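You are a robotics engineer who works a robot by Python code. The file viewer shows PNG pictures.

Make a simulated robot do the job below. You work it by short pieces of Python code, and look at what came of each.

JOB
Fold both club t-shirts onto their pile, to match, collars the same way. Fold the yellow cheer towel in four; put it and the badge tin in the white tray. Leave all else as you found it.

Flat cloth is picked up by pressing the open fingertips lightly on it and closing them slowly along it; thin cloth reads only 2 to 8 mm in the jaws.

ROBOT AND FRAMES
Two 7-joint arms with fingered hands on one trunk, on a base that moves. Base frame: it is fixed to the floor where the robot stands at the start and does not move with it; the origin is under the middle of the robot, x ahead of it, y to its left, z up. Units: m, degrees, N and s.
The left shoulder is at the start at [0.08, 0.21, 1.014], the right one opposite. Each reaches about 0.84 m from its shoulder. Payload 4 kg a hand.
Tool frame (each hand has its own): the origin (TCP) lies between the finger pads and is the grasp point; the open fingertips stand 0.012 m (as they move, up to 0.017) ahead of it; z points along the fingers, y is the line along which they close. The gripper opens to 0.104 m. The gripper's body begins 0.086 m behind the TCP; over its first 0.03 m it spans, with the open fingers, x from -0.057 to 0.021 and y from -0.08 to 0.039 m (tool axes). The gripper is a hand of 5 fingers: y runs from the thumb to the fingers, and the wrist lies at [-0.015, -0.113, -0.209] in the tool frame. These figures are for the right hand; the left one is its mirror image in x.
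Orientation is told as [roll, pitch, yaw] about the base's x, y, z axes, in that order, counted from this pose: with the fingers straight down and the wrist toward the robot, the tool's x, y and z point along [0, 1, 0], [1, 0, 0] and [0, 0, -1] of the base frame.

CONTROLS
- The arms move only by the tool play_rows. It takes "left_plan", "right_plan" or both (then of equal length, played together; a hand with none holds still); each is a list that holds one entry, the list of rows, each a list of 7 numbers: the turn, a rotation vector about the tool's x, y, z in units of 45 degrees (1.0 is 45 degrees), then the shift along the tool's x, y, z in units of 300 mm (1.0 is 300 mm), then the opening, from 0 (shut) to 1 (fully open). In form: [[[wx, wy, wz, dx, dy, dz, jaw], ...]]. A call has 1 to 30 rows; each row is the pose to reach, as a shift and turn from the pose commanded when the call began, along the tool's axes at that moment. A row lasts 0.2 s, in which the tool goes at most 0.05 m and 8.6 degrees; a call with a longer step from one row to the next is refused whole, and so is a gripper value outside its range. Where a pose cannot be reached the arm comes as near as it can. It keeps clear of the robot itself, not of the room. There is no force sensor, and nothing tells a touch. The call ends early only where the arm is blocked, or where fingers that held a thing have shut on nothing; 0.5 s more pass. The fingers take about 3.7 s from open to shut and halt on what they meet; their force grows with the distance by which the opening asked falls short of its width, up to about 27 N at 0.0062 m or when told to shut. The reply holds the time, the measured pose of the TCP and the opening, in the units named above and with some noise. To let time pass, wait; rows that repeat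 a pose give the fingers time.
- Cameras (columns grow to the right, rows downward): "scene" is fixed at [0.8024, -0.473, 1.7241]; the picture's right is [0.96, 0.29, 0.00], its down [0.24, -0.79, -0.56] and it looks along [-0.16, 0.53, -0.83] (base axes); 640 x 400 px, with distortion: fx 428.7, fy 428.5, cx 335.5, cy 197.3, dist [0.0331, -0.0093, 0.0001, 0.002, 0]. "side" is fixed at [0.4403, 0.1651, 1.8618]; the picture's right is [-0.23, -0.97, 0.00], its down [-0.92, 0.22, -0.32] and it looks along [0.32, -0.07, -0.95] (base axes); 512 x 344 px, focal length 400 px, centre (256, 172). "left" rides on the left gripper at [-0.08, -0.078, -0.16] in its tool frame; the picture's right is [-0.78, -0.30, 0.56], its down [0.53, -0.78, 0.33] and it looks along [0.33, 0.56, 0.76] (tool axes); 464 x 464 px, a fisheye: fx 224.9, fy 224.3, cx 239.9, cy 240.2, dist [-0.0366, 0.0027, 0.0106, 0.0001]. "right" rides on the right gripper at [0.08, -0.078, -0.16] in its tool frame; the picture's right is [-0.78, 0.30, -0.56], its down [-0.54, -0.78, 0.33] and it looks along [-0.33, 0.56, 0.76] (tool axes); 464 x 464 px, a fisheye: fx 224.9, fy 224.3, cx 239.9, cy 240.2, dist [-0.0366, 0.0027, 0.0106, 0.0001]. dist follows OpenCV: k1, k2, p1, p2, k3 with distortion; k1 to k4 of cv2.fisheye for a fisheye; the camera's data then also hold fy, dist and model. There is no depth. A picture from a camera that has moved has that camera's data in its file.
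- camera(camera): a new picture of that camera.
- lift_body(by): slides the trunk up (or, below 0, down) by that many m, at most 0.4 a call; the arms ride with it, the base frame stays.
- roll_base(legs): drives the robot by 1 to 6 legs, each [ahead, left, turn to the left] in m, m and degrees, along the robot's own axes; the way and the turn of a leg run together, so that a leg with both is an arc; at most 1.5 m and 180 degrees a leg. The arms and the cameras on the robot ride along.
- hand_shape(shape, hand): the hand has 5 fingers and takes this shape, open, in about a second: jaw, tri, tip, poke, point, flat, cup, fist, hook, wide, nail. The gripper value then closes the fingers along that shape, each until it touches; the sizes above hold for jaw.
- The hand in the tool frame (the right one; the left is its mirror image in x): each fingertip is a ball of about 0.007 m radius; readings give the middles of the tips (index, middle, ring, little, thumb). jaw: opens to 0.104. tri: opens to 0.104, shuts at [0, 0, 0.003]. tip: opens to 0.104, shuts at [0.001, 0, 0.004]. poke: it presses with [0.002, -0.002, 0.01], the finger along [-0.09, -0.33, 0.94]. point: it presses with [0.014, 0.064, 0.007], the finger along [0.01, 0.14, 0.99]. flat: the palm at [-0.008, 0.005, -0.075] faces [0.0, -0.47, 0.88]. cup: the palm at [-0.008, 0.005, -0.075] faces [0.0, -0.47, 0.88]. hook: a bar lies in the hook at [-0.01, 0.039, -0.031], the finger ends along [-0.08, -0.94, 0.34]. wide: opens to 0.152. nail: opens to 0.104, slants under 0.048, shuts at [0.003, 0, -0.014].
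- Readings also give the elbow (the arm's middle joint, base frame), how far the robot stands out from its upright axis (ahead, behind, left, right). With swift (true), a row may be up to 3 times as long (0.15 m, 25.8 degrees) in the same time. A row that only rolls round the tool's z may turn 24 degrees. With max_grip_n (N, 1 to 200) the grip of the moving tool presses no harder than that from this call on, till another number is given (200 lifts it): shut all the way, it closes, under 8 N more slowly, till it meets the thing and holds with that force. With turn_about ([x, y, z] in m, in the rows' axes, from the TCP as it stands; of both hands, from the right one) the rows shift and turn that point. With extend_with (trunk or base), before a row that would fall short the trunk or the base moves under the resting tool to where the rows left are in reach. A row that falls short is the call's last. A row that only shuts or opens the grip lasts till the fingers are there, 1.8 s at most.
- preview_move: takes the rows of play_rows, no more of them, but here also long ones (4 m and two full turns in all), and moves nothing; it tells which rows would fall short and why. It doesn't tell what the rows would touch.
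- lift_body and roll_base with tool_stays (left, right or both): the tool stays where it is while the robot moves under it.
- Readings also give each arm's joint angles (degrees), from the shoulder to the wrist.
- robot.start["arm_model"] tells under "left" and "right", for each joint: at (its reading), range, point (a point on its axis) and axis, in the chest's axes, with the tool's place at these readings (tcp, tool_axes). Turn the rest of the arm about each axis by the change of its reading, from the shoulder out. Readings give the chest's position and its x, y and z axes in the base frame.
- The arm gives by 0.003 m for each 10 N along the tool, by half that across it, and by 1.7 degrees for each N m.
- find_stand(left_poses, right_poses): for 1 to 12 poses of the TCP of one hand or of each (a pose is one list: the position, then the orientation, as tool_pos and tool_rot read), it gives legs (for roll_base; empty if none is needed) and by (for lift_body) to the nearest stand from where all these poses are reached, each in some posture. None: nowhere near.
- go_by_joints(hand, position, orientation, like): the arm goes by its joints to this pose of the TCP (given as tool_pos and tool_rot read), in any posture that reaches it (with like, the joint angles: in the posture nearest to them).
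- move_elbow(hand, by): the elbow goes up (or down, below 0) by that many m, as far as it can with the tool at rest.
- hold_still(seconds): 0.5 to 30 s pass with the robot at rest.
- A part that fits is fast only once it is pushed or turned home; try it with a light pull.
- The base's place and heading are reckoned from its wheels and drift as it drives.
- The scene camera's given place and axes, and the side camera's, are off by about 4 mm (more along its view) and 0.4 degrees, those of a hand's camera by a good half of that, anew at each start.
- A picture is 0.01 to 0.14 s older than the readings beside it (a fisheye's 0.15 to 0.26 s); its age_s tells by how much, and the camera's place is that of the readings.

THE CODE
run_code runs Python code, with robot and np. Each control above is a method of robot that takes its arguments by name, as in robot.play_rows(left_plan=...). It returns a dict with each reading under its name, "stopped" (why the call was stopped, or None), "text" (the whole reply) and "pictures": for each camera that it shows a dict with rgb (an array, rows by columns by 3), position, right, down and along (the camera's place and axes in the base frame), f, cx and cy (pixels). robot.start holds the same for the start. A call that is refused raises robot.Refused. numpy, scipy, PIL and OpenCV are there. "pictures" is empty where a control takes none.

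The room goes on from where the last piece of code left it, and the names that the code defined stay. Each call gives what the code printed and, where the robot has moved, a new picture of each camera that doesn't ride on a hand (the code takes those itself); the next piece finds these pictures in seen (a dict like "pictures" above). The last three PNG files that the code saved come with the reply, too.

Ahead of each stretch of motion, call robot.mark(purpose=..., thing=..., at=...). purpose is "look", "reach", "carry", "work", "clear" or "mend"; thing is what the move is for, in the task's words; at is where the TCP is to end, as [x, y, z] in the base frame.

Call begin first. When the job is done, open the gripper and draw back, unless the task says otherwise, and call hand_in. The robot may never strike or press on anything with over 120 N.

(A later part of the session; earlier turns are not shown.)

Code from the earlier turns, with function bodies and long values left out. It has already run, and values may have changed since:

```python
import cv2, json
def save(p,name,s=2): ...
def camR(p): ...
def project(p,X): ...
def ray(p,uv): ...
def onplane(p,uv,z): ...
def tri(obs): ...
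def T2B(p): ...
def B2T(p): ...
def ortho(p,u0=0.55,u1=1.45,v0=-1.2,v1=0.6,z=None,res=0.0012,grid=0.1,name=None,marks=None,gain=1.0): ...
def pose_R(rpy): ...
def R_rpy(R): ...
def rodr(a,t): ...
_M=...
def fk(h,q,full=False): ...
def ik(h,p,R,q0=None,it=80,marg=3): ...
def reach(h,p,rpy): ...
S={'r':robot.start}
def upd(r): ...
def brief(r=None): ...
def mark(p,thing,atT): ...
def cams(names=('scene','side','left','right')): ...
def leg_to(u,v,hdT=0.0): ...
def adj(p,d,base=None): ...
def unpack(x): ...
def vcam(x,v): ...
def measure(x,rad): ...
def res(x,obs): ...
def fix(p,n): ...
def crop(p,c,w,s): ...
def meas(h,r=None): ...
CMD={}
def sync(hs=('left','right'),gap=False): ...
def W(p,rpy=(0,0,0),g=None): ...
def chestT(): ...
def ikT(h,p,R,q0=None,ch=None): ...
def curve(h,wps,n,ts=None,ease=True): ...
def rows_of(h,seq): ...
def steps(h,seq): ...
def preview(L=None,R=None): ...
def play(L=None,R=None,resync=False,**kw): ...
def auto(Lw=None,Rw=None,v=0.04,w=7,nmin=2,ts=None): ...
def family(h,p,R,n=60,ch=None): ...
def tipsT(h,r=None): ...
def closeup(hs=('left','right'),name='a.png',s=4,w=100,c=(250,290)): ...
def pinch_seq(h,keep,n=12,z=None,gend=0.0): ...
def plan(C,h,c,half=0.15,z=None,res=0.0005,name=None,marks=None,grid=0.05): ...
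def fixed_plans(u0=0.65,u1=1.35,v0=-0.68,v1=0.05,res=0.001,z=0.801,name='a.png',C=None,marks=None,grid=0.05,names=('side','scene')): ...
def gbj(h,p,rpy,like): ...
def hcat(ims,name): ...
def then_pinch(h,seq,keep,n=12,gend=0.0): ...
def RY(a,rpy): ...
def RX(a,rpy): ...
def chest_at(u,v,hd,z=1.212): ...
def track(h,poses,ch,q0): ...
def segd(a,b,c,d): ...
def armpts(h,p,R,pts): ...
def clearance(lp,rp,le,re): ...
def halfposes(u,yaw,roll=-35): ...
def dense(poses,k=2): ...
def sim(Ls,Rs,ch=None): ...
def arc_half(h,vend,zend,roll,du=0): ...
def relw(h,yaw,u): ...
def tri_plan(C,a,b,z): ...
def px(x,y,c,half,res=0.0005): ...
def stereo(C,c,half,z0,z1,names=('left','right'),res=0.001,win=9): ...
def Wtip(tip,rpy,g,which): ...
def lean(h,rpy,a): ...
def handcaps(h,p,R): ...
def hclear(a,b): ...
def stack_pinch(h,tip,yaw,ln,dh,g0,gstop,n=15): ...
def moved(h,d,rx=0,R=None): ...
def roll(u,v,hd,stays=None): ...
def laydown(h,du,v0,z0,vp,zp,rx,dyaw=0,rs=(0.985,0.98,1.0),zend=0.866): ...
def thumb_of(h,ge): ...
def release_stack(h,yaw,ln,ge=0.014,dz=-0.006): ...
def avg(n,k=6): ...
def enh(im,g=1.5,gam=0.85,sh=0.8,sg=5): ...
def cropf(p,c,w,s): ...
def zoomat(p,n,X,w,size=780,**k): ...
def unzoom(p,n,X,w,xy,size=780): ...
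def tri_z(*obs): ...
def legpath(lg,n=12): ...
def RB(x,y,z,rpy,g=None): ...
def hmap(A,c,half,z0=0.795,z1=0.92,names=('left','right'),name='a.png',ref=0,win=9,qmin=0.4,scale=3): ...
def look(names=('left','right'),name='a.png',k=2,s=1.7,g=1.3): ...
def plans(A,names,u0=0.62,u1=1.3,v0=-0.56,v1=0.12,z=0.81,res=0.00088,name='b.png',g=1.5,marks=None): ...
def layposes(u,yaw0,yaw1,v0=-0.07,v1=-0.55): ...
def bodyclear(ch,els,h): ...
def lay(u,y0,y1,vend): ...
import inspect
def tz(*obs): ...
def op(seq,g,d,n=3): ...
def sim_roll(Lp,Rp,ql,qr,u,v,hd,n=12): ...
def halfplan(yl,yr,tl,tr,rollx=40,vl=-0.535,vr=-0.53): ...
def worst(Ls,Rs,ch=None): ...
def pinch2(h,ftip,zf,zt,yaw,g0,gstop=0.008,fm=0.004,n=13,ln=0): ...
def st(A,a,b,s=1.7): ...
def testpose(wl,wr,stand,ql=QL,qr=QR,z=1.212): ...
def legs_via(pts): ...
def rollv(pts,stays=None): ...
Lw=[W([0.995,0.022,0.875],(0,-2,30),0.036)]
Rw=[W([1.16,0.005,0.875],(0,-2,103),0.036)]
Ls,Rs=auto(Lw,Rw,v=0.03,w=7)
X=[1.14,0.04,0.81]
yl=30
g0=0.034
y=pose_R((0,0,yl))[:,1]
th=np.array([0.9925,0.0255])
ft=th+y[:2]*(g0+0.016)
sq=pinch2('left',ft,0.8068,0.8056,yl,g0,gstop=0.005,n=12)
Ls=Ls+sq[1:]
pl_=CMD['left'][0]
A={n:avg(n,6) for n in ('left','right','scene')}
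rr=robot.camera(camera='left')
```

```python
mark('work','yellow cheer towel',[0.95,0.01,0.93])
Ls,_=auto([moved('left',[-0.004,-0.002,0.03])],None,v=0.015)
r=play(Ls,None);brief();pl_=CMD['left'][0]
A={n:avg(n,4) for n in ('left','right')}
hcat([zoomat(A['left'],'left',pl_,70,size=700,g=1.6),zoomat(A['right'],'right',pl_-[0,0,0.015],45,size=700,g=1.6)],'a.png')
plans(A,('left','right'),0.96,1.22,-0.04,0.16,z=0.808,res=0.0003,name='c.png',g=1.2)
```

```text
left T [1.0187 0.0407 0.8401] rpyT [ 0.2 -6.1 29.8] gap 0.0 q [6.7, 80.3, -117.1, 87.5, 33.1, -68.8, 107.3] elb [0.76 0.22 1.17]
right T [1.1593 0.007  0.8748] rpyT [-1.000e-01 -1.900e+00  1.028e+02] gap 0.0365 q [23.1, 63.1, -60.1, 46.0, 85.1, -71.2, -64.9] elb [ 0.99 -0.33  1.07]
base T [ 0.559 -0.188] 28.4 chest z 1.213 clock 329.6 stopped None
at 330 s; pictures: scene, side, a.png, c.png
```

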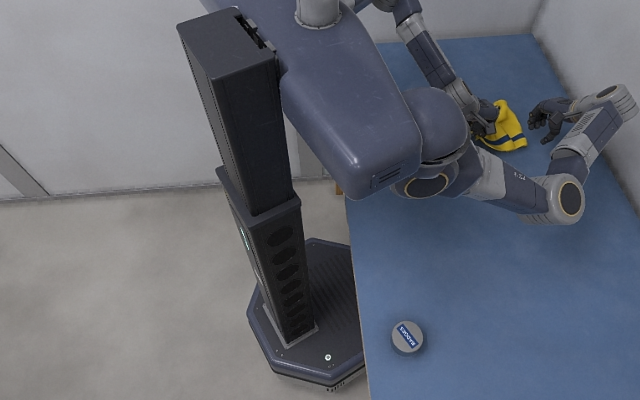

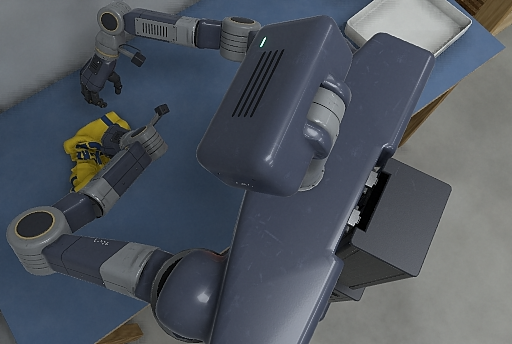

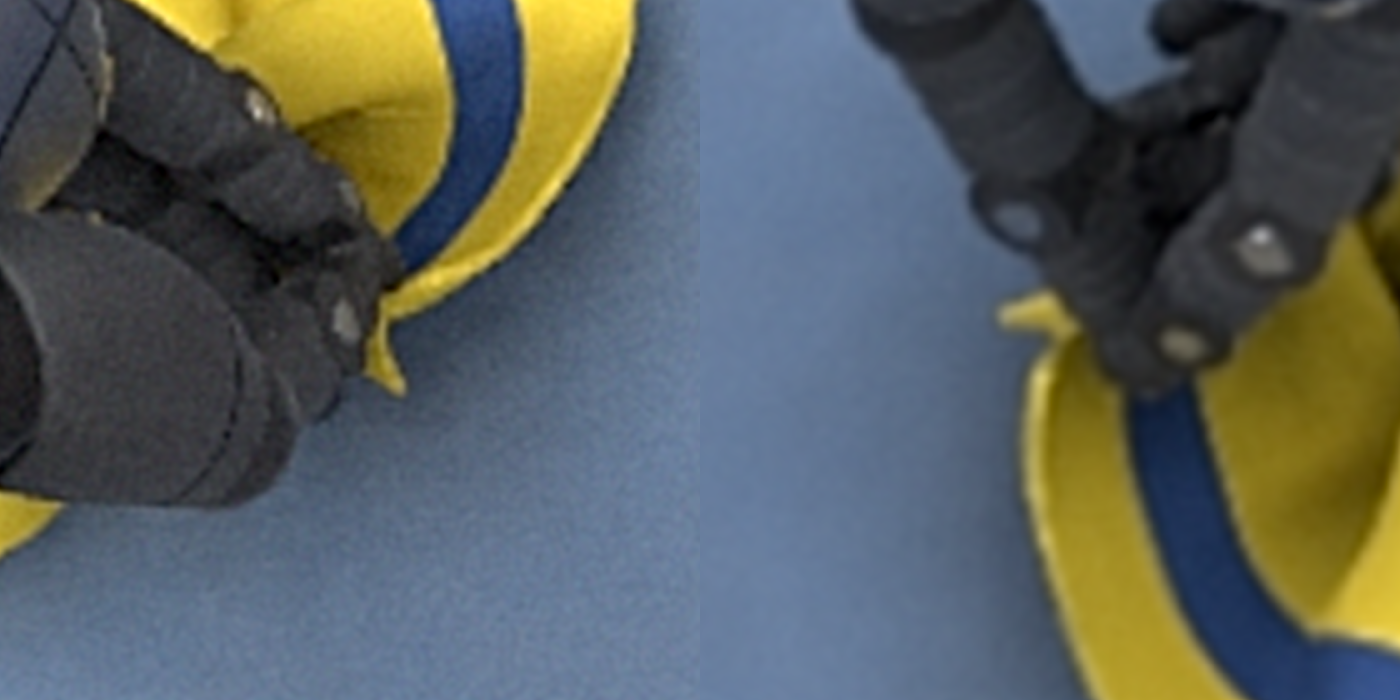

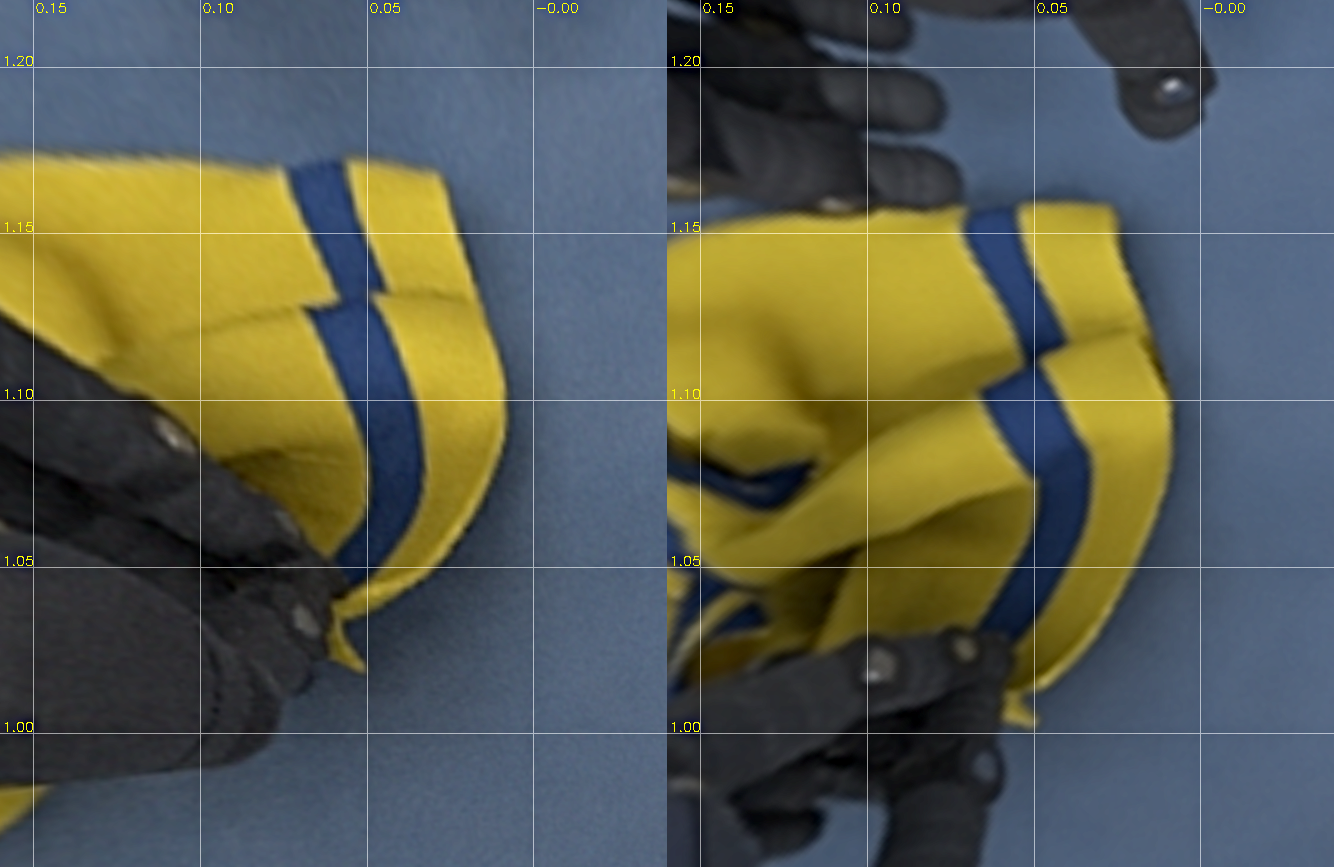

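```python
Ls,_=auto([W([0.995,0.02,0.90],(0,-8,28)),W([0.96,-0.005,0.965],(0,-10,25))],None,v=0.025)
print(min(hclear(a,CMD['right']) for a in Ls));sim(Ls,None)
r=play(Ls,None);brief()
A=look(('left','right'),'a.png',k=3,g=1.2)
plans(A,('left','right'),0.92,1.22,-0.06,0.22,z=0.806,res=0.0004,name='c.png',g=1.2)
```

```text
0.0836872959474699
left err 0.0002 margin 30 lowest elbow [0.76 0.22 1.18] end q [   8.   94. -107.  110.   41.  -85.  109.] elb [0.76 0.23 1.24]
left T [ 0.9598 -0.0049  0.9651] rpyT [  0.  -10.1  25.2] gap 0.0 q [7.5, 93.8, -106.8, 110.9, 41.0, -85.7, 109.2] elb [0.76 0.23 1.24]
right T [1.1593 0.0072 0.8747] rpyT [-1.000e-01 -1.900e+00  1.028e+02] gap 0.0365 q [23.0, 63.0, -60.1, 45.9, 85.2, -71.2, -65.0] elb [ 0.99 -0.33  1.07]
base T [ 0.559 -0.188] 28.4 chest z 1.2133 clock 331.5 stopped None
at 332 s; pictures: scene, side, a.png, c.png
```

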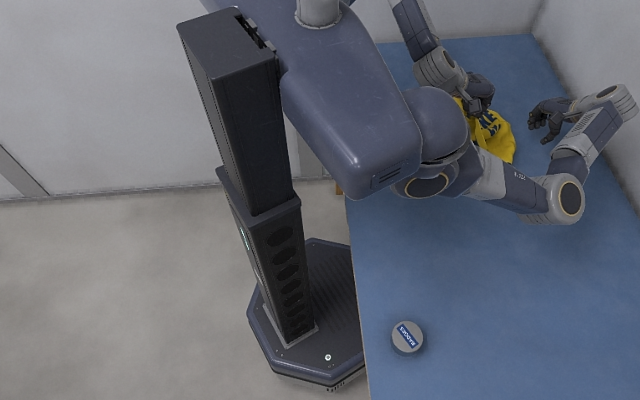

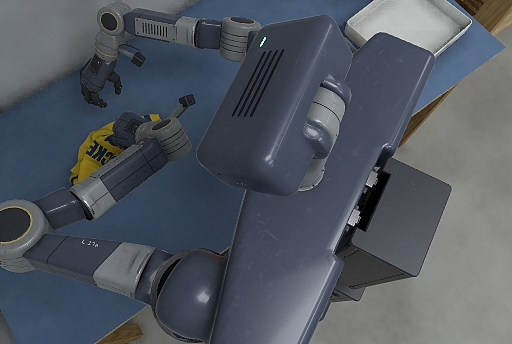

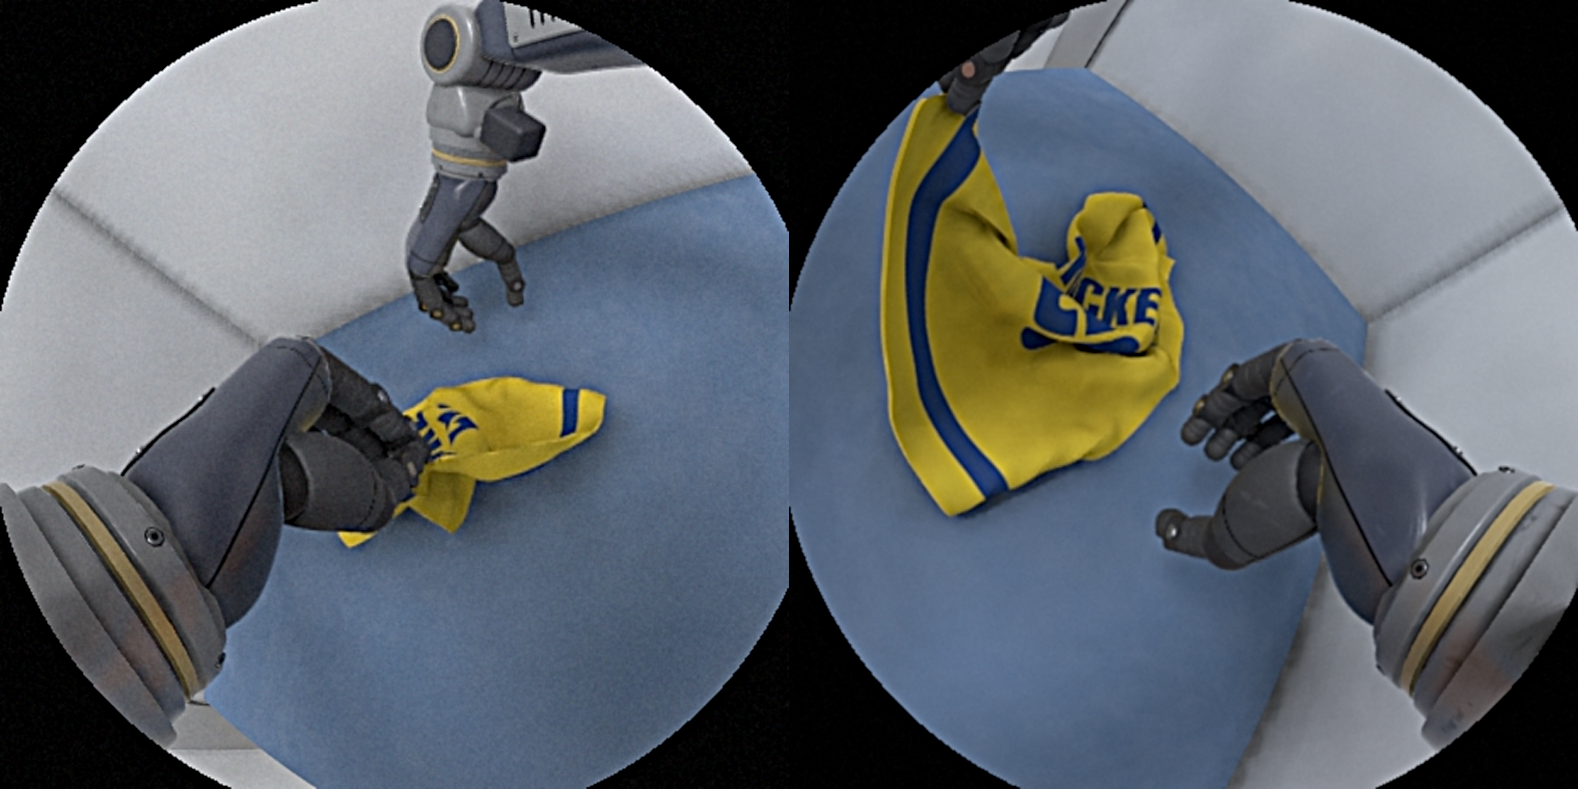

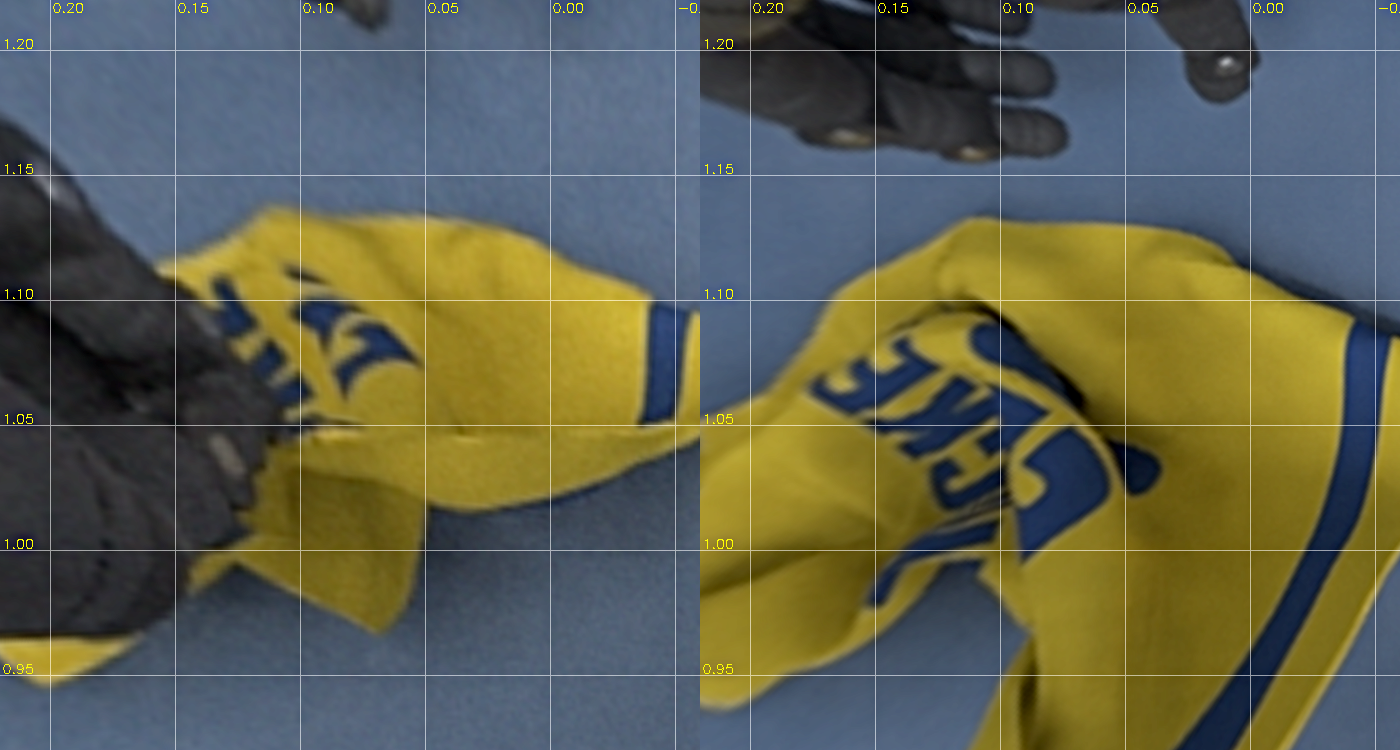

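```python
A={n:avg(n,8) for n in ('left','right','scene')}
X=[1.08,-0.04,0.81]
hcat([zoomat(A['left'],'left',X,45,size=780,g=1.3),zoomat(A['right'],'right',X,60,size=780,g=1.5)],'a.png')
hcat([zoomat(A['scene'],'scene',[1.06,0.02,0.83],45,size=780,g=1.4)],'b.png')
print(st(A,(605,396),(950,517)),st(A,(600,427),(905,455)))
```

```text
(array([ 1.078, -0.082,  0.812]), array([0.5, 0.9])) (array([ 1.04 , -0.077,  0.831]), array([0.5, 0.7]))
at 332 s; pictures: a.png, b.png
```

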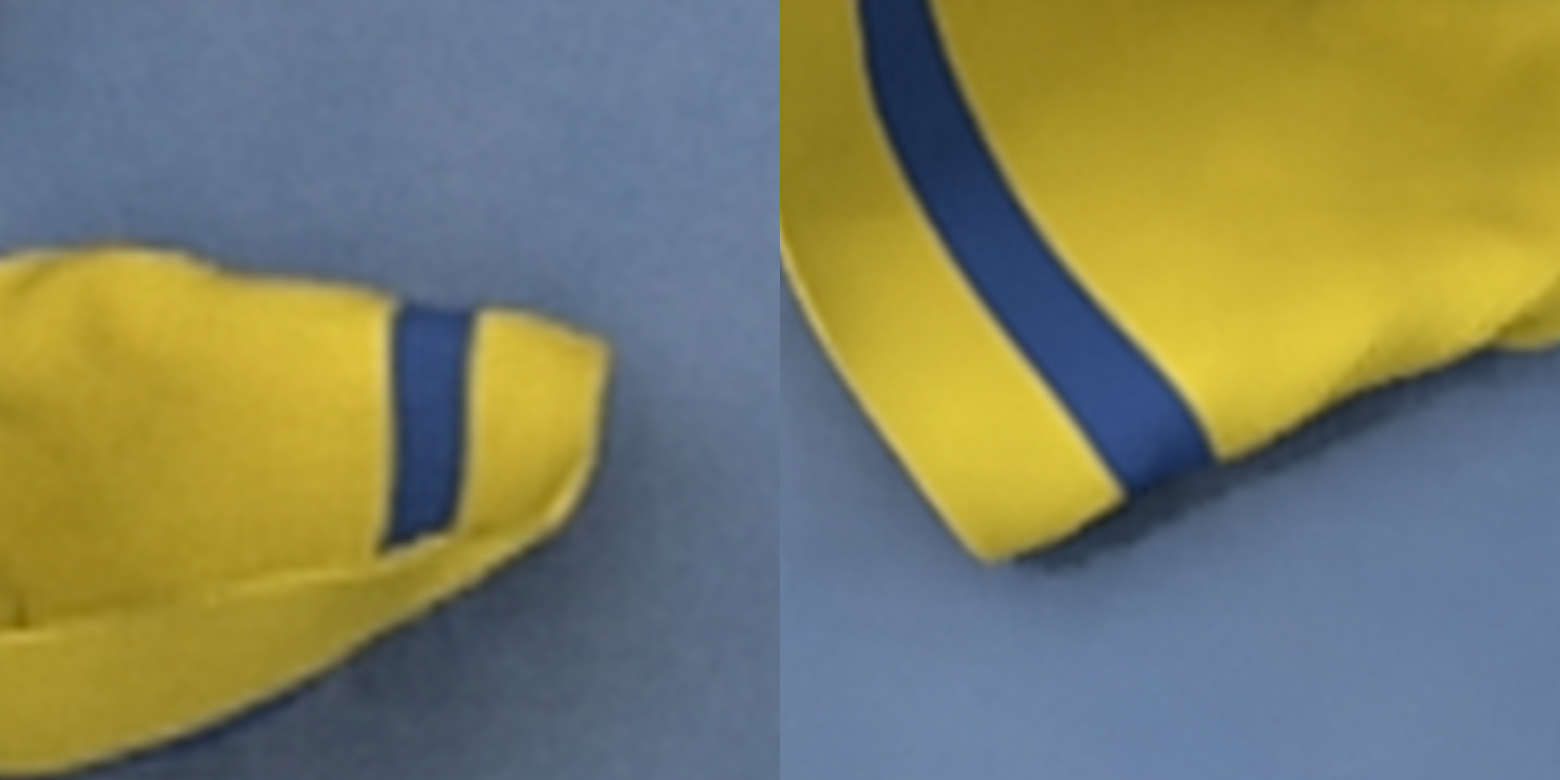

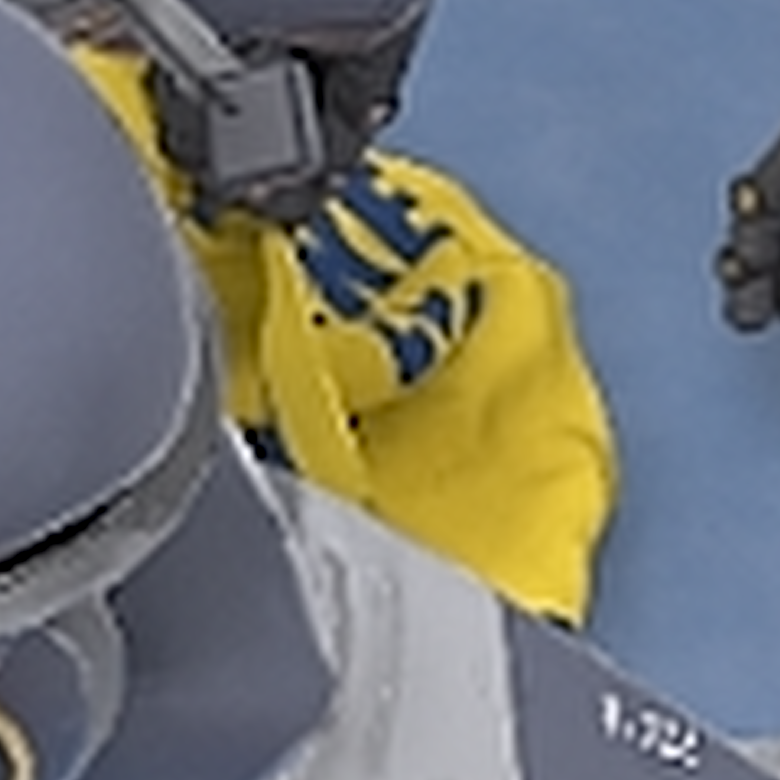

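```python
Ls,_=auto([W([0.965,-0.02,1.02],(0,-14,20)),W([0.985,-0.035,1.085],(0,-18,15))],None,v=0.028)
print(min(hclear(a,CMD['right']) for a in Ls),min(w[1] for w in worst(Ls,[CMD['right']]*len(Ls))));sim(Ls,None);t=preview(Ls,None);print(t[:30])
mark('work','yellow cheer towel',Ls[-1][0])
r=play(Ls,None);brief()
A=look(('left','right'),'a.png',k=3,g=1.2)
```

```text
0.09383736171056015 0.084
left err 0.0000 margin 17 lowest elbow [0.76 0.23 1.25] end q [  8. 107. -93. 112.  49. -84.  96.] elb [0.75 0.22 1.3 ]
every row is in reach
left fin
left T [ 0.9853 -0.035   1.0855] rpyT [  0.2 -18.2  15.2] gap 0.0 q [7.9, 106.8, -92.9, 112.0, 48.9, -84.6, 96.7] elb [0.75 0.22 1.3 ]
right T [1.1595 0.0071 0.8746] rpyT [-1.000e-01 -1.900e+00  1.028e+02] gap 0.0365 q [23.0, 63.1, -60.1, 45.9, 85.2, -71.2, -65.0] elb [ 0.99 -0.33  1.07]
base T [ 0.559 -0.188] 28.4 chest z 1.2131 clock 333.3 stopped None
at 334 s; pictures: scene, side, a.png
```

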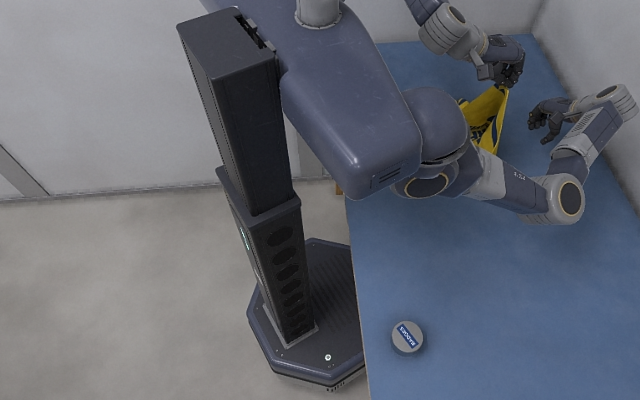

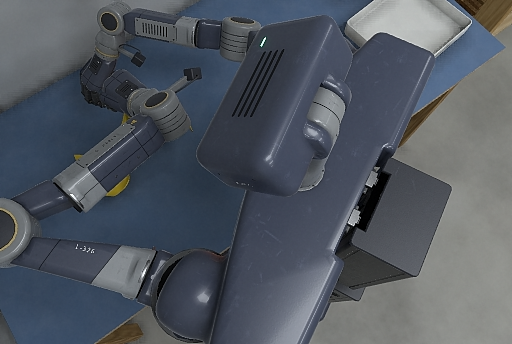

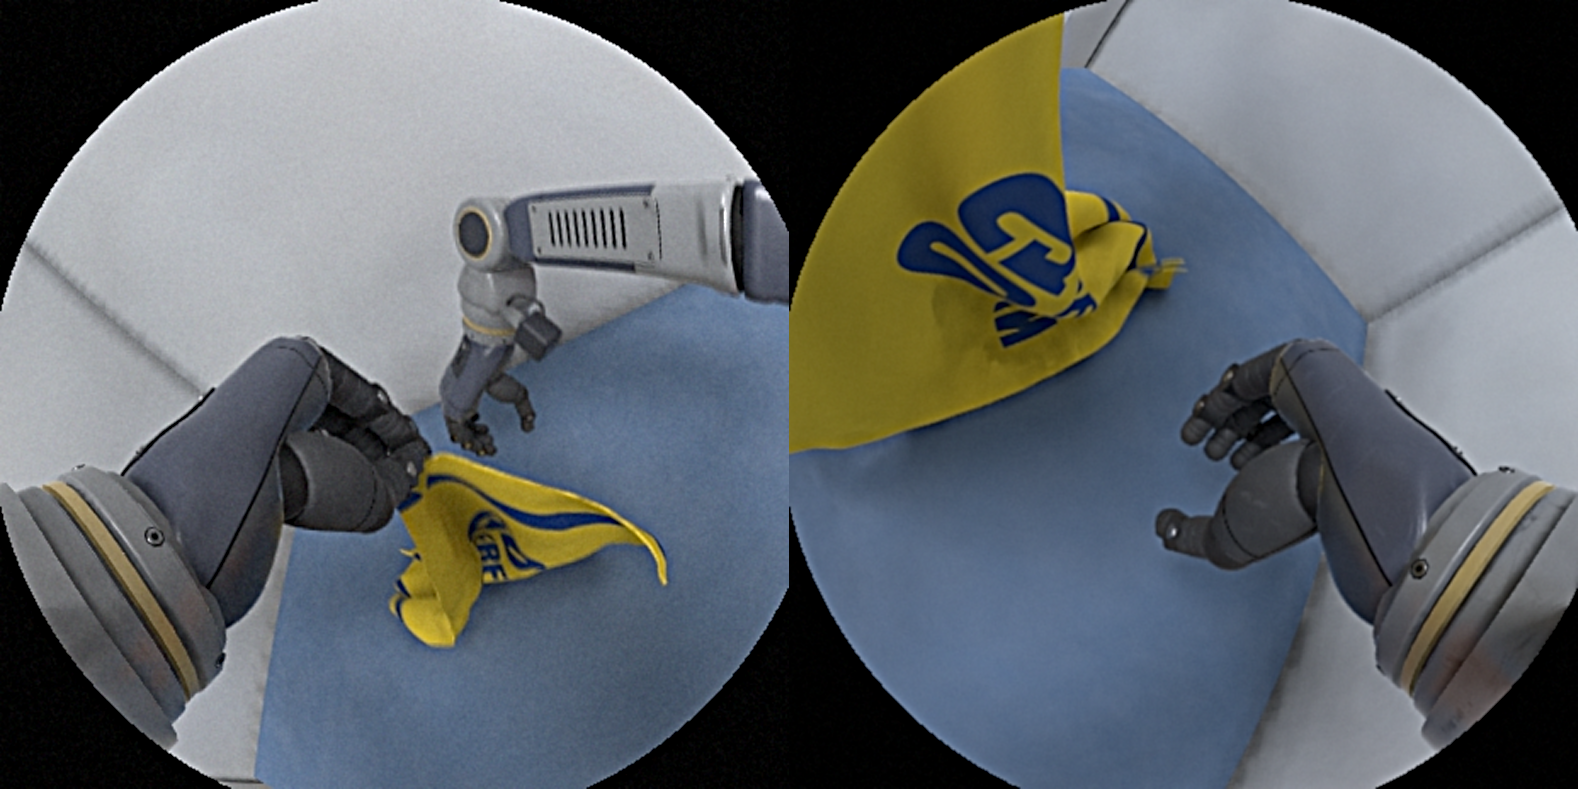

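```python
A={n:avg(n,6) for n in ('left','right','scene','side')}
c=fix(A['left'],'left')
hcat([enh(cropf(A['left'],(320,320),90,780/180),g=1.3),zoomat(A['scene'],'scene',[1.0,-0.03,0.93],70,size=780,g=1.4)],'a.png')
hcat([enh(cv2.resize(A['right']['rgb'].astype(np.float32),None,fx=1.7,fy=1.7),g=1.4),zoomat(A['side'],'side',[1.0,-0.03,0.88],70,size=780,g=1.4)],'b.png')
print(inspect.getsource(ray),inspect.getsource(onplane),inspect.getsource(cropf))
for z in (0.80,0.82,0.84,0.86,0.88,0.90):
    X=B2T(onplane(c,(665/1.7,585/1.7),z));print(X.round(3),np.linalg.norm(X-CMD['left'][0]).round(3),project(fix(A['right'],'right'),T2B(X))[0].round(),project(fix(A['scene'],'scene'),T2B(X))[0].round(),project(fix(A['side'],'side'),T2B(X))[0].round())
```

```text
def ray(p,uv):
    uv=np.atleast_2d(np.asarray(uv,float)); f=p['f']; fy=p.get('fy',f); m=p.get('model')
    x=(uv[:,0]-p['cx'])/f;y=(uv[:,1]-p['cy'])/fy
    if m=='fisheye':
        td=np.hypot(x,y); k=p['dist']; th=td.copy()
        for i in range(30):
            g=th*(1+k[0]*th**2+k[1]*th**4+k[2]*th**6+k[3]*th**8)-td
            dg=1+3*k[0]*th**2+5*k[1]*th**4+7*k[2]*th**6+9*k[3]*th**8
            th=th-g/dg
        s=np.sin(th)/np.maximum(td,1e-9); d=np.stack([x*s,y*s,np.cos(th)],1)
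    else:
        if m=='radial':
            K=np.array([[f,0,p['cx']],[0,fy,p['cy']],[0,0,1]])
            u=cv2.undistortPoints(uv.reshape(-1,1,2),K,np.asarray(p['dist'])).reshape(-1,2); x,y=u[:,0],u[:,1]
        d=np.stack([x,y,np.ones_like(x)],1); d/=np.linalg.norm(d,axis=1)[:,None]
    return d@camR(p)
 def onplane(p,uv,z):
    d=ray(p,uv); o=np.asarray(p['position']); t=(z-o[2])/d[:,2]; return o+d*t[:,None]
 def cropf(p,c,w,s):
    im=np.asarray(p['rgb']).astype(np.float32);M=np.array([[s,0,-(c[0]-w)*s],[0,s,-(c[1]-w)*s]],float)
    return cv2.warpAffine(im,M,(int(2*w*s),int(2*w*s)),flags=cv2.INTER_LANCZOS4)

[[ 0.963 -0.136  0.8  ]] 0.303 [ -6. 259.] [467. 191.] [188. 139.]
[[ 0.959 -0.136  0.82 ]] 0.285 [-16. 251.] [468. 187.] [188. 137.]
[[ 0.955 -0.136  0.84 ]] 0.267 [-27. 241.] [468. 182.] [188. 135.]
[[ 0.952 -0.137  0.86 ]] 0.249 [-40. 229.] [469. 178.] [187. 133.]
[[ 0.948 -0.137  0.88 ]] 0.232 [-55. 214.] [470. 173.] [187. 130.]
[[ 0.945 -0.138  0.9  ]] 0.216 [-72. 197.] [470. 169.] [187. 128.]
at 334 s; pictures: a.png, b.png
```

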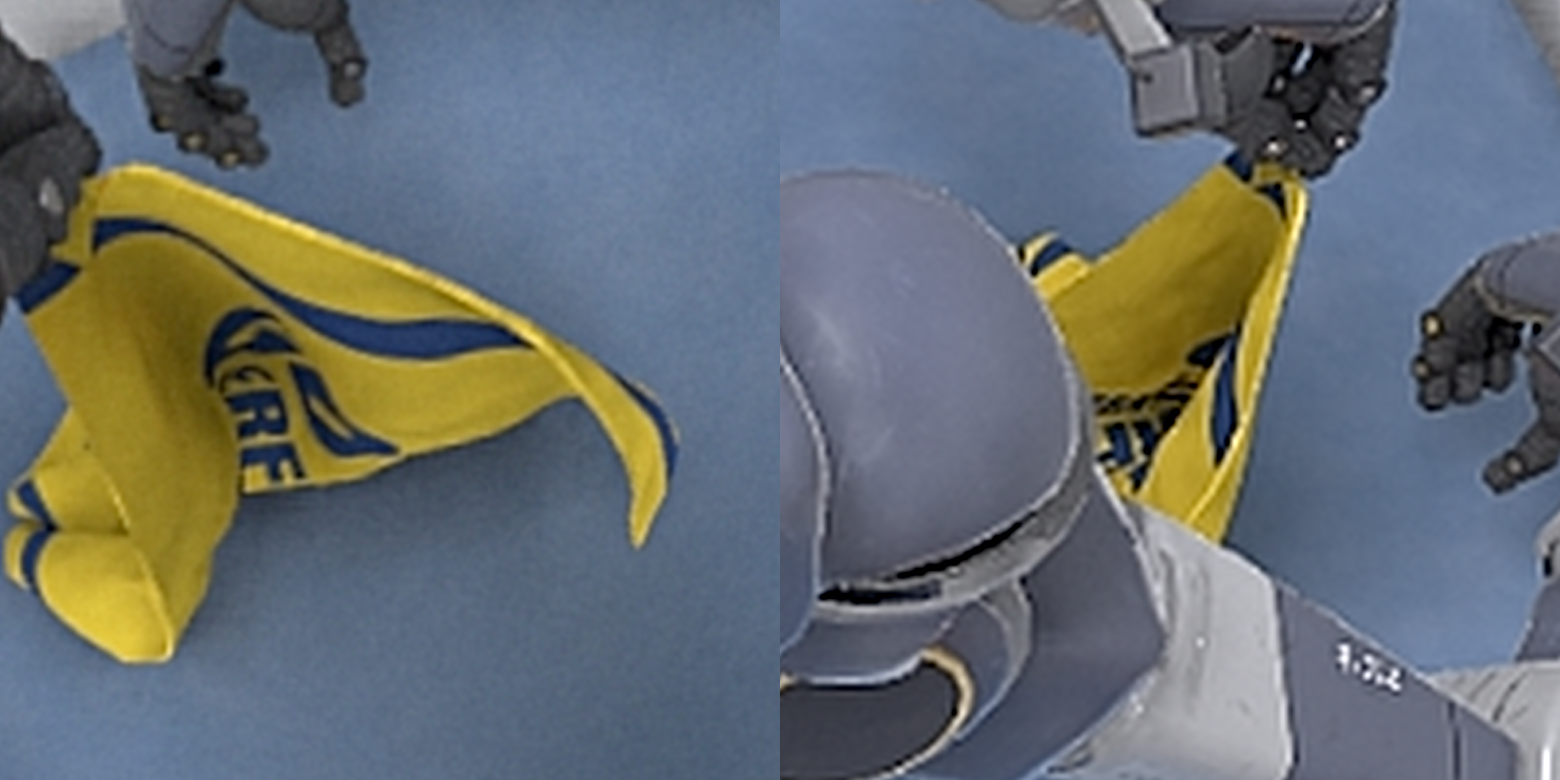

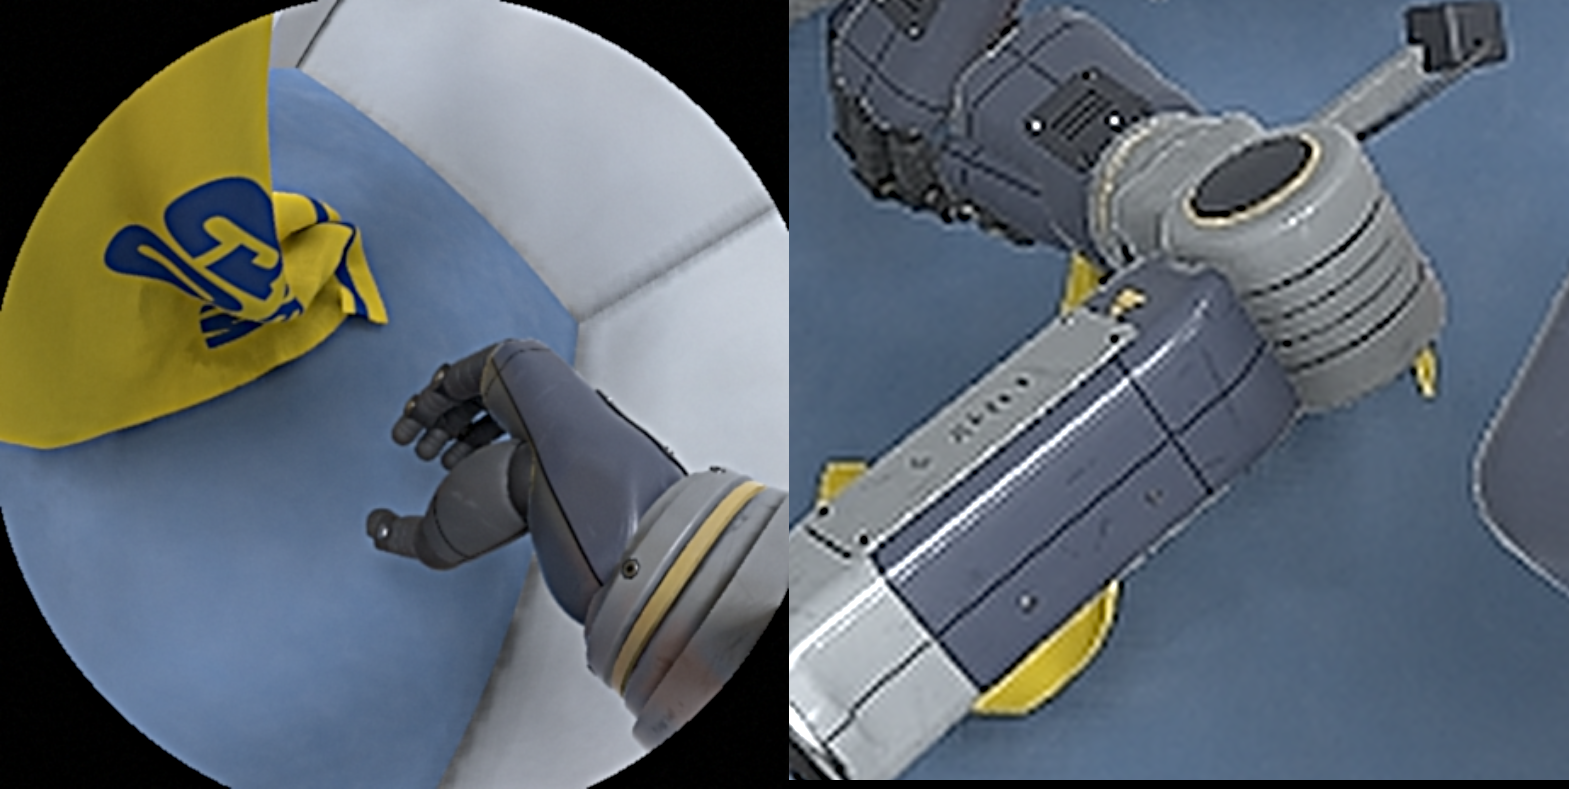

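```python
ST2=(0.40,-0.21,-8)
def sim_roll1(h,stand,n=10):
    lp=legpath(leg_to(*stand),n);q=S['r'][h+'_joint angles'];out=[]
    o='right' if h=='left' else 'left';c0,R0=chestT();po=R0.T@(CMD[o][0]-c0)
    for a in lp:
        ch=chest_at(a[0],a[1],a[2]);q,e,pts=ikT(h,CMD[h][0],CMD[h][1],q,ch)
        out.append((*a,round(e,4),round(min((q-_M[h]['rng'][:,0]).min(),(_M[h]['rng'][:,1]-q).min())),pts[3].round(2),(ch[0]+ch[1]@po).round(2)))
    return out,q
o,ql2=sim_roll1('left',ST2)
for x in o:print(x)
for yaw,ln,pt in ((-45,45,0),(-45,55,0),(-35,50,0),(-55,50,0),(-45,45,15)):
    for sgn in (1,-1):
        R=lean('right',(0,pt,yaw),sgn*ln)
        if R[0,2]>0: print(yaw,sgn*ln,pt,R[:,2].round(2),testpose(CMD['left'],W([0.972,-0.135,0.86],R),ST2,ql=ql2,qr=[40,60,-80,100,20,-60,60]))
```

```text
(np.float64(0.54), np.float64(-0.19), np.float64(25.0), np.float64(0.523), np.float64(0.0), 18, array([0.74, 0.22, 1.3 ]), array([ 1.15, -0.03,  0.88]))
(np.float64(0.53), np.float64(-0.2), np.float64(21.0), np.float64(0.5), np.float64(0.0), 17, array([0.74, 0.22, 1.3 ]), array([ 1.15, -0.08,  0.88]))
(np.float64(0.51), np.float64(-0.2), np.float64(18.0), np.float64(0.477), np.float64(0.0), 18, array([0.73, 0.22, 1.3 ]), array([ 1.14, -0.12,  0.88]))
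(np.float64(0.5), np.float64(-0.21), np.float64(14.0), np.float64(0.454), np.float64(0.0), 17, array([0.73, 0.22, 1.3 ]), array([ 1.13, -0.17,  0.88]))
(np.float64(0.48), np.float64(-0.21), np.float64(10.0), np.float64(0.43), np.float64(0.0), 17, array([0.72, 0.22, 1.3 ]), array([ 1.11, -0.21,  0.88]))
(np.float64(0.47), np.float64(-0.21), np.float64(7.0), np.float64(0.407), np.float64(0.0), 17, array([0.72, 0.22, 1.3 ]), array([ 1.1 , -0.25,  0.88]))
(np.float64(0.45), np.float64(-0.21), np.float64(3.0), np.float64(0.384), np.float64(0.0), 17, array([0.72, 0.21, 1.3 ]), array([ 1.08, -0.29,  0.88]))
(np.float64(0.43), np.float64(-0.21), np.float64(-1.0), np.float64(0.364), np.float64(0.0), 17, array([0.71, 0.21, 1.3 ]), array([ 1.05, -0.33,  0.88]))
(np.float64(0.42), np.float64(-0.21), np.float64(-4.0), np.float64(0.354), np.float64(0.0), 17, array([0.71, 0.21, 1.3 ]), array([ 1.03, -0.37,  0.88]))
(np.float64(0.4), np.float64(-0.21), np.float64(-8.0), np.float64(0.345), np.float64(0.0), 18, array([0.7 , 0.21, 1.3 ]), array([ 1.  , -0.41,  0.88]))
-45 45 0 [ 0.5   0.5  -0.71] (np.float64(0.0), np.float64(0.0001), 18, 40, 0.093, 0.102, array([0.7 , 0.21, 1.3 ]), array([ 0.64, -0.43,  0.98]), array([ 53., 106., -93., 110.,  49., -75.,  90.]), array([-12.,  41., -64.,  69., -16., -67., 132.]))
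-45 55 0 [ 0.58  0.58 -0.57] (np.float64(0.0), np.float64(0.0), 18, 30, 0.124, 0.134, array([0.7 , 0.21, 1.3 ]), array([ 0.61, -0.44,  0.96]), array([ 53., 106., -93., 110.,  49., -75.,  90.]), array([ -9.,  35., -63.,  70., -28., -59., 142.]))
-35 50 0 [ 0.44  0.63 -0.64] (np.float64(0.0), np.float64(0.0), 18, 46, 0.119, 0.13, array([0.7 , 0.21, 1.3 ]), array([ 0.62, -0.46,  0.97]), array([ 53., 106., -93., 110.,  49., -75.,  90.]), array([ -3.,  36., -65.,  73., -17., -52., 126.]))
-55 50 0 [ 0.63  0.44 -0.64] (np.float64(0.0), np.float64(0.0001), 18, 26, 0.097, 0.105, array([0.7 , 0.21, 1.3 ]), array([ 0.64, -0.41,  0.98]), array([ 53., 106., -93., 110.,  49., -75.,  90.]), array([-18.,  41., -61.,  65., -23., -73., 146.]))
-45 45 15 [ 0.37  0.63 -0.68] (np.float64(0.0), np.float64(0.0), 18, 44, 0.091, 0.102, array([0.7 , 0.21, 1.3 ]), array([ 0.65, -0.45,  0.99]), array([ 53., 106., -93., 110.,  49., -75.,  90.]), array([ -8.,  43., -60.,  71.,   1., -64., 128.]))
at 334 s; pictures: none, as the robot has not moved
```

```python
mark('reach','yellow cheer towel',[0.97,-0.135,0.86])
r=roll(*ST2,stays='left');print(r['stopped']);brief()
A=look(('left','right'),'a.png',k=3,g=1.2)
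B={n:avg(n,6) for n in ('scene','side')}
hcat([zoomat(B['scene'],'scene',[0.99,-0.08,0.9],75,size=780,g=1.3),zoomat(B['side'],'side',[1.0,-0.05,0.88],70,size=780,g=1.3)],'b.png')
```

```text
None
left T [ 0.9838 -0.0332  1.0851] rpyT [  0.1 -18.2  15.3] gap 0.0 q [29.5, 107.0, -92.8, 112.7, 48.7, -80.7, 94.4] elb [0.72 0.22 1.3 ]
right T [ 1.12   -0.1905  0.8752] rpyT [-0.1 -1.8 86.6] gap 0.0365 q [23.1, 63.1, -60.1, 46.0, 85.1, -71.3, -64.9] elb [ 0.87 -0.46  1.07]
base T [ 0.489 -0.208] 12.2 chest z 1.2128 clock 337.6 stopped None
at 339 s; pictures: scene, side, a.png, b.png
```

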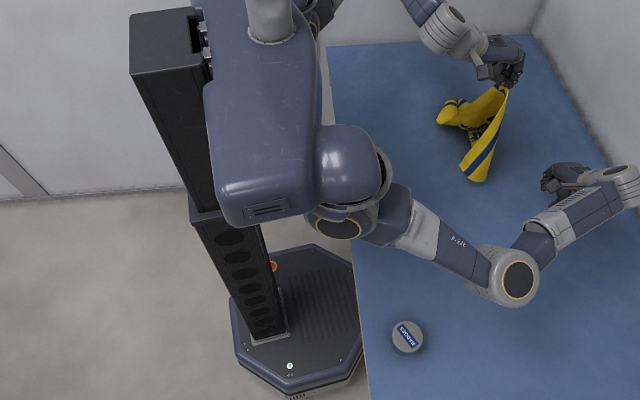

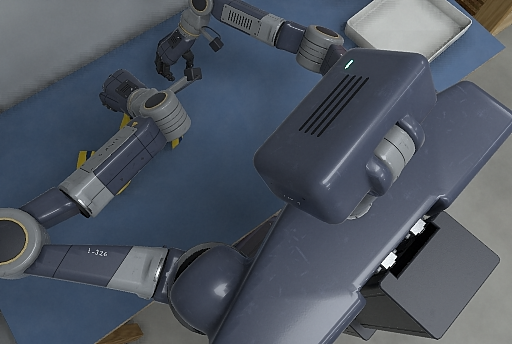

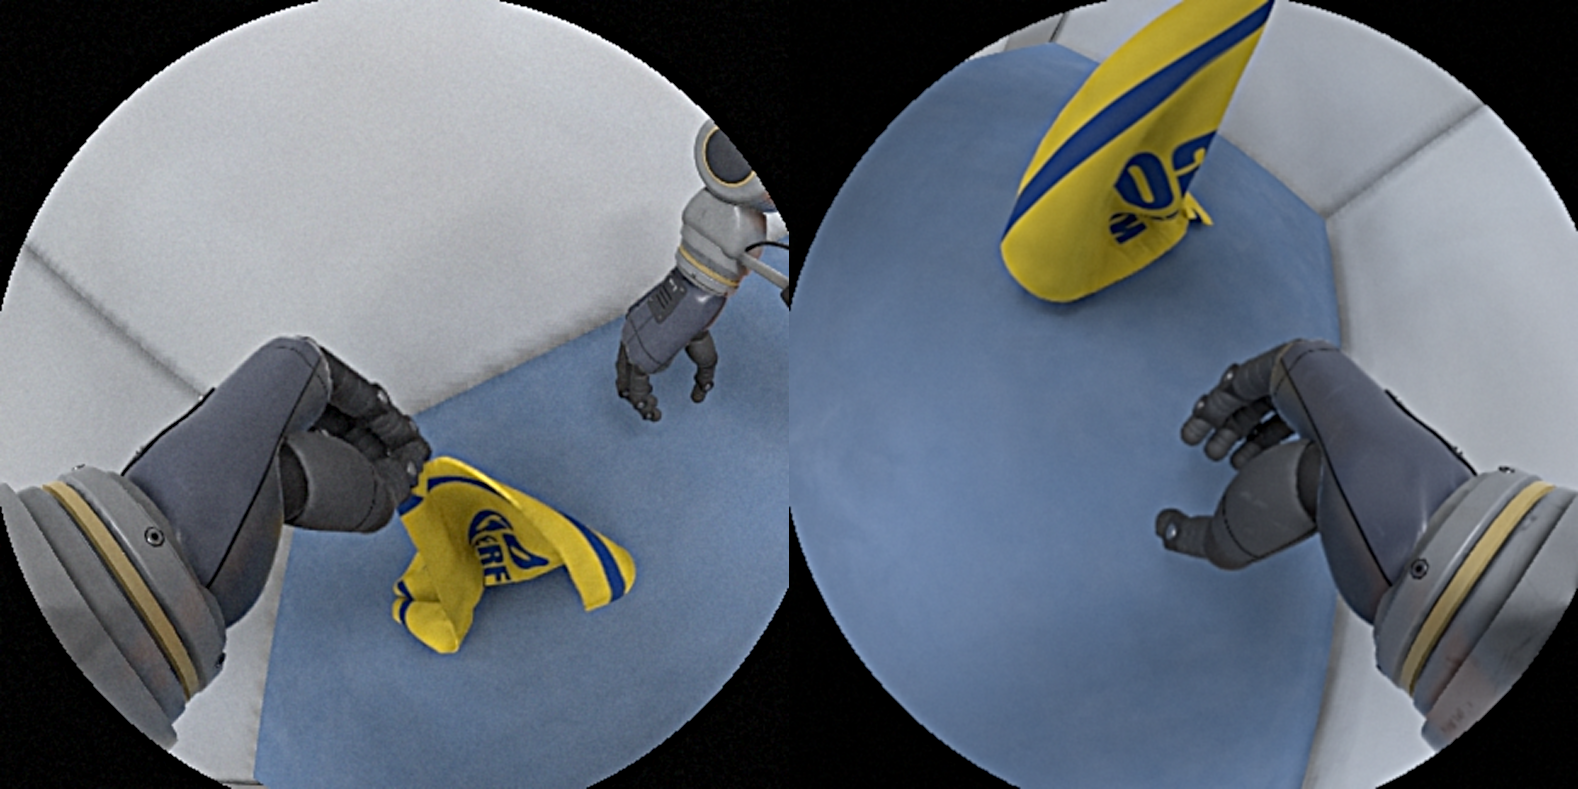

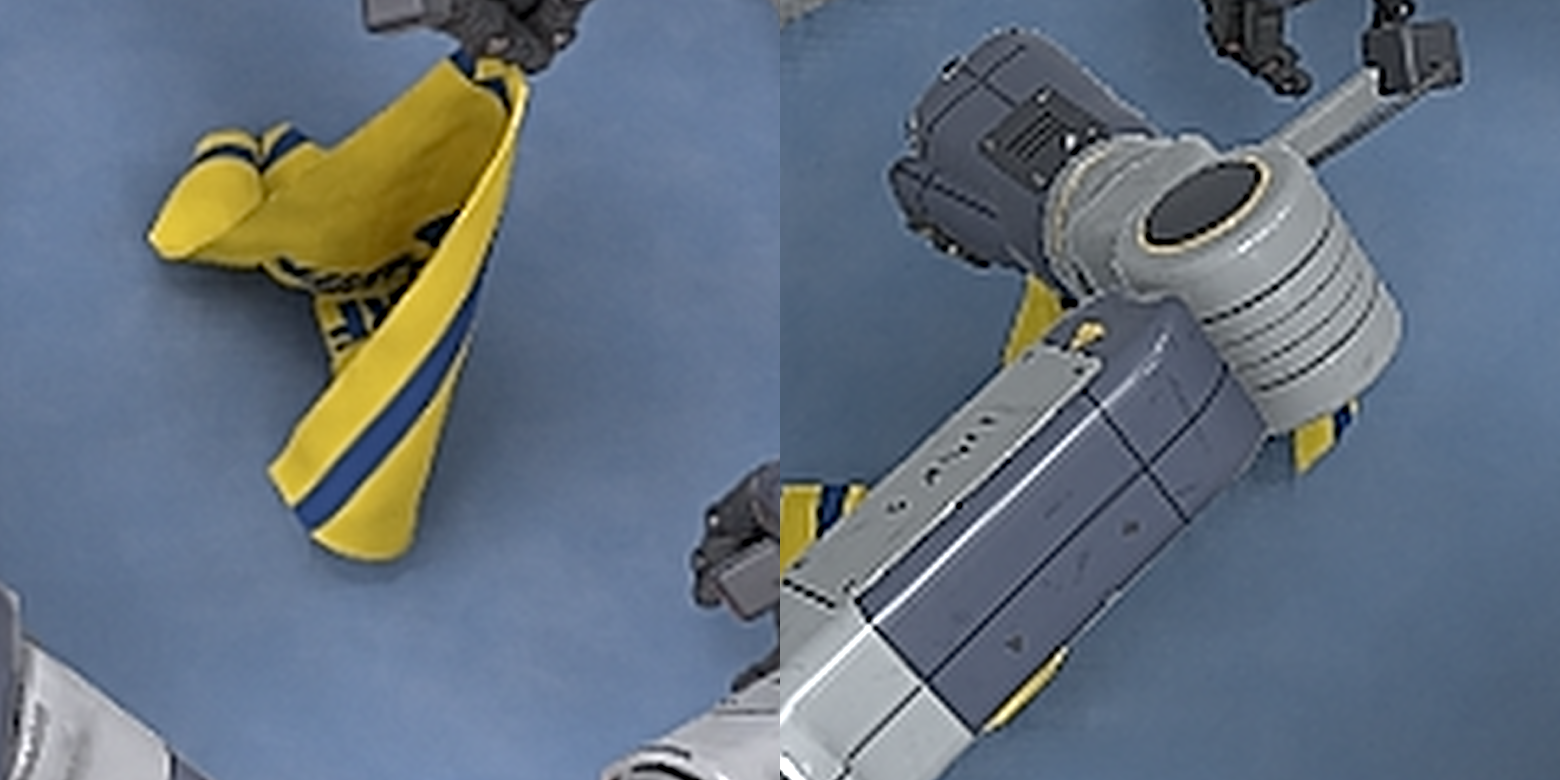

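```python
print(r['text'][:900])
A={n:avg(n,6) for n in ('left','right','scene','side')}
hcat([enh(cropf(A['left'],(320,320),80,780/160),g=1.3),zoomat(A['scene'],'scene',[0.99,-0.08,0.9],75,size=780,g=1.3)],'a.png')
hcat([enh(cropf(A['right'],(185,110),100,780/200),g=1.3)],'b.png')
```

```text
clock: 337.6
left_tool_pos: [0.9213, 0.3466, 1.0851]
left_tool_rot: [0.1, -18.2, 37.8]
left_finger_gap: 0.0
left_shape: jaw
left_fingertips: [[-0.0052, 0.0132, 0.0056], [0.01, -0.0024, -0.0008], [0.0279, -0.0001, -0.0009], [0.0426, 0.0024, -0.0116], [-0.002, 0.0068, -0.0029]]
left_joint angles: [29.5, 107.0, -92.8, 112.7, 48.7, -80.7, 94.4]
left_elbow: [0.585, 0.479, 1.301]
right_tool_pos: [1.1074, 0.2536, 0.8752]
right_tool_rot: [-0.1, -1.8, 109.2]
right_finger_gap: 0.0365
right_shape: jaw
right_fingertips: [[0.0055, 0.0243, 0.0037], [-0.011, 0.0251, 0.0043], [-0.0269, 0.0258, 0.0002], [-0.0433, 0.0277, -0.0117], [-0.0002, -0.025, 0.003]]
right_joint angles: [23.1, 63.1, -60.1, 46.0, 85.1, -71.3, -64.9]
right_elbow: [0.978, -0.097, 1.068]
trunk travel left (down, up): [-0.588, 0.252]
robot x, y, heading: [0.5311, -0.0044, 34.7]
stands out: [0.69, 0.27, 0.44, 0.4]
chest position: [0.5344
at 339 s; pictures: a.png, b.png
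```

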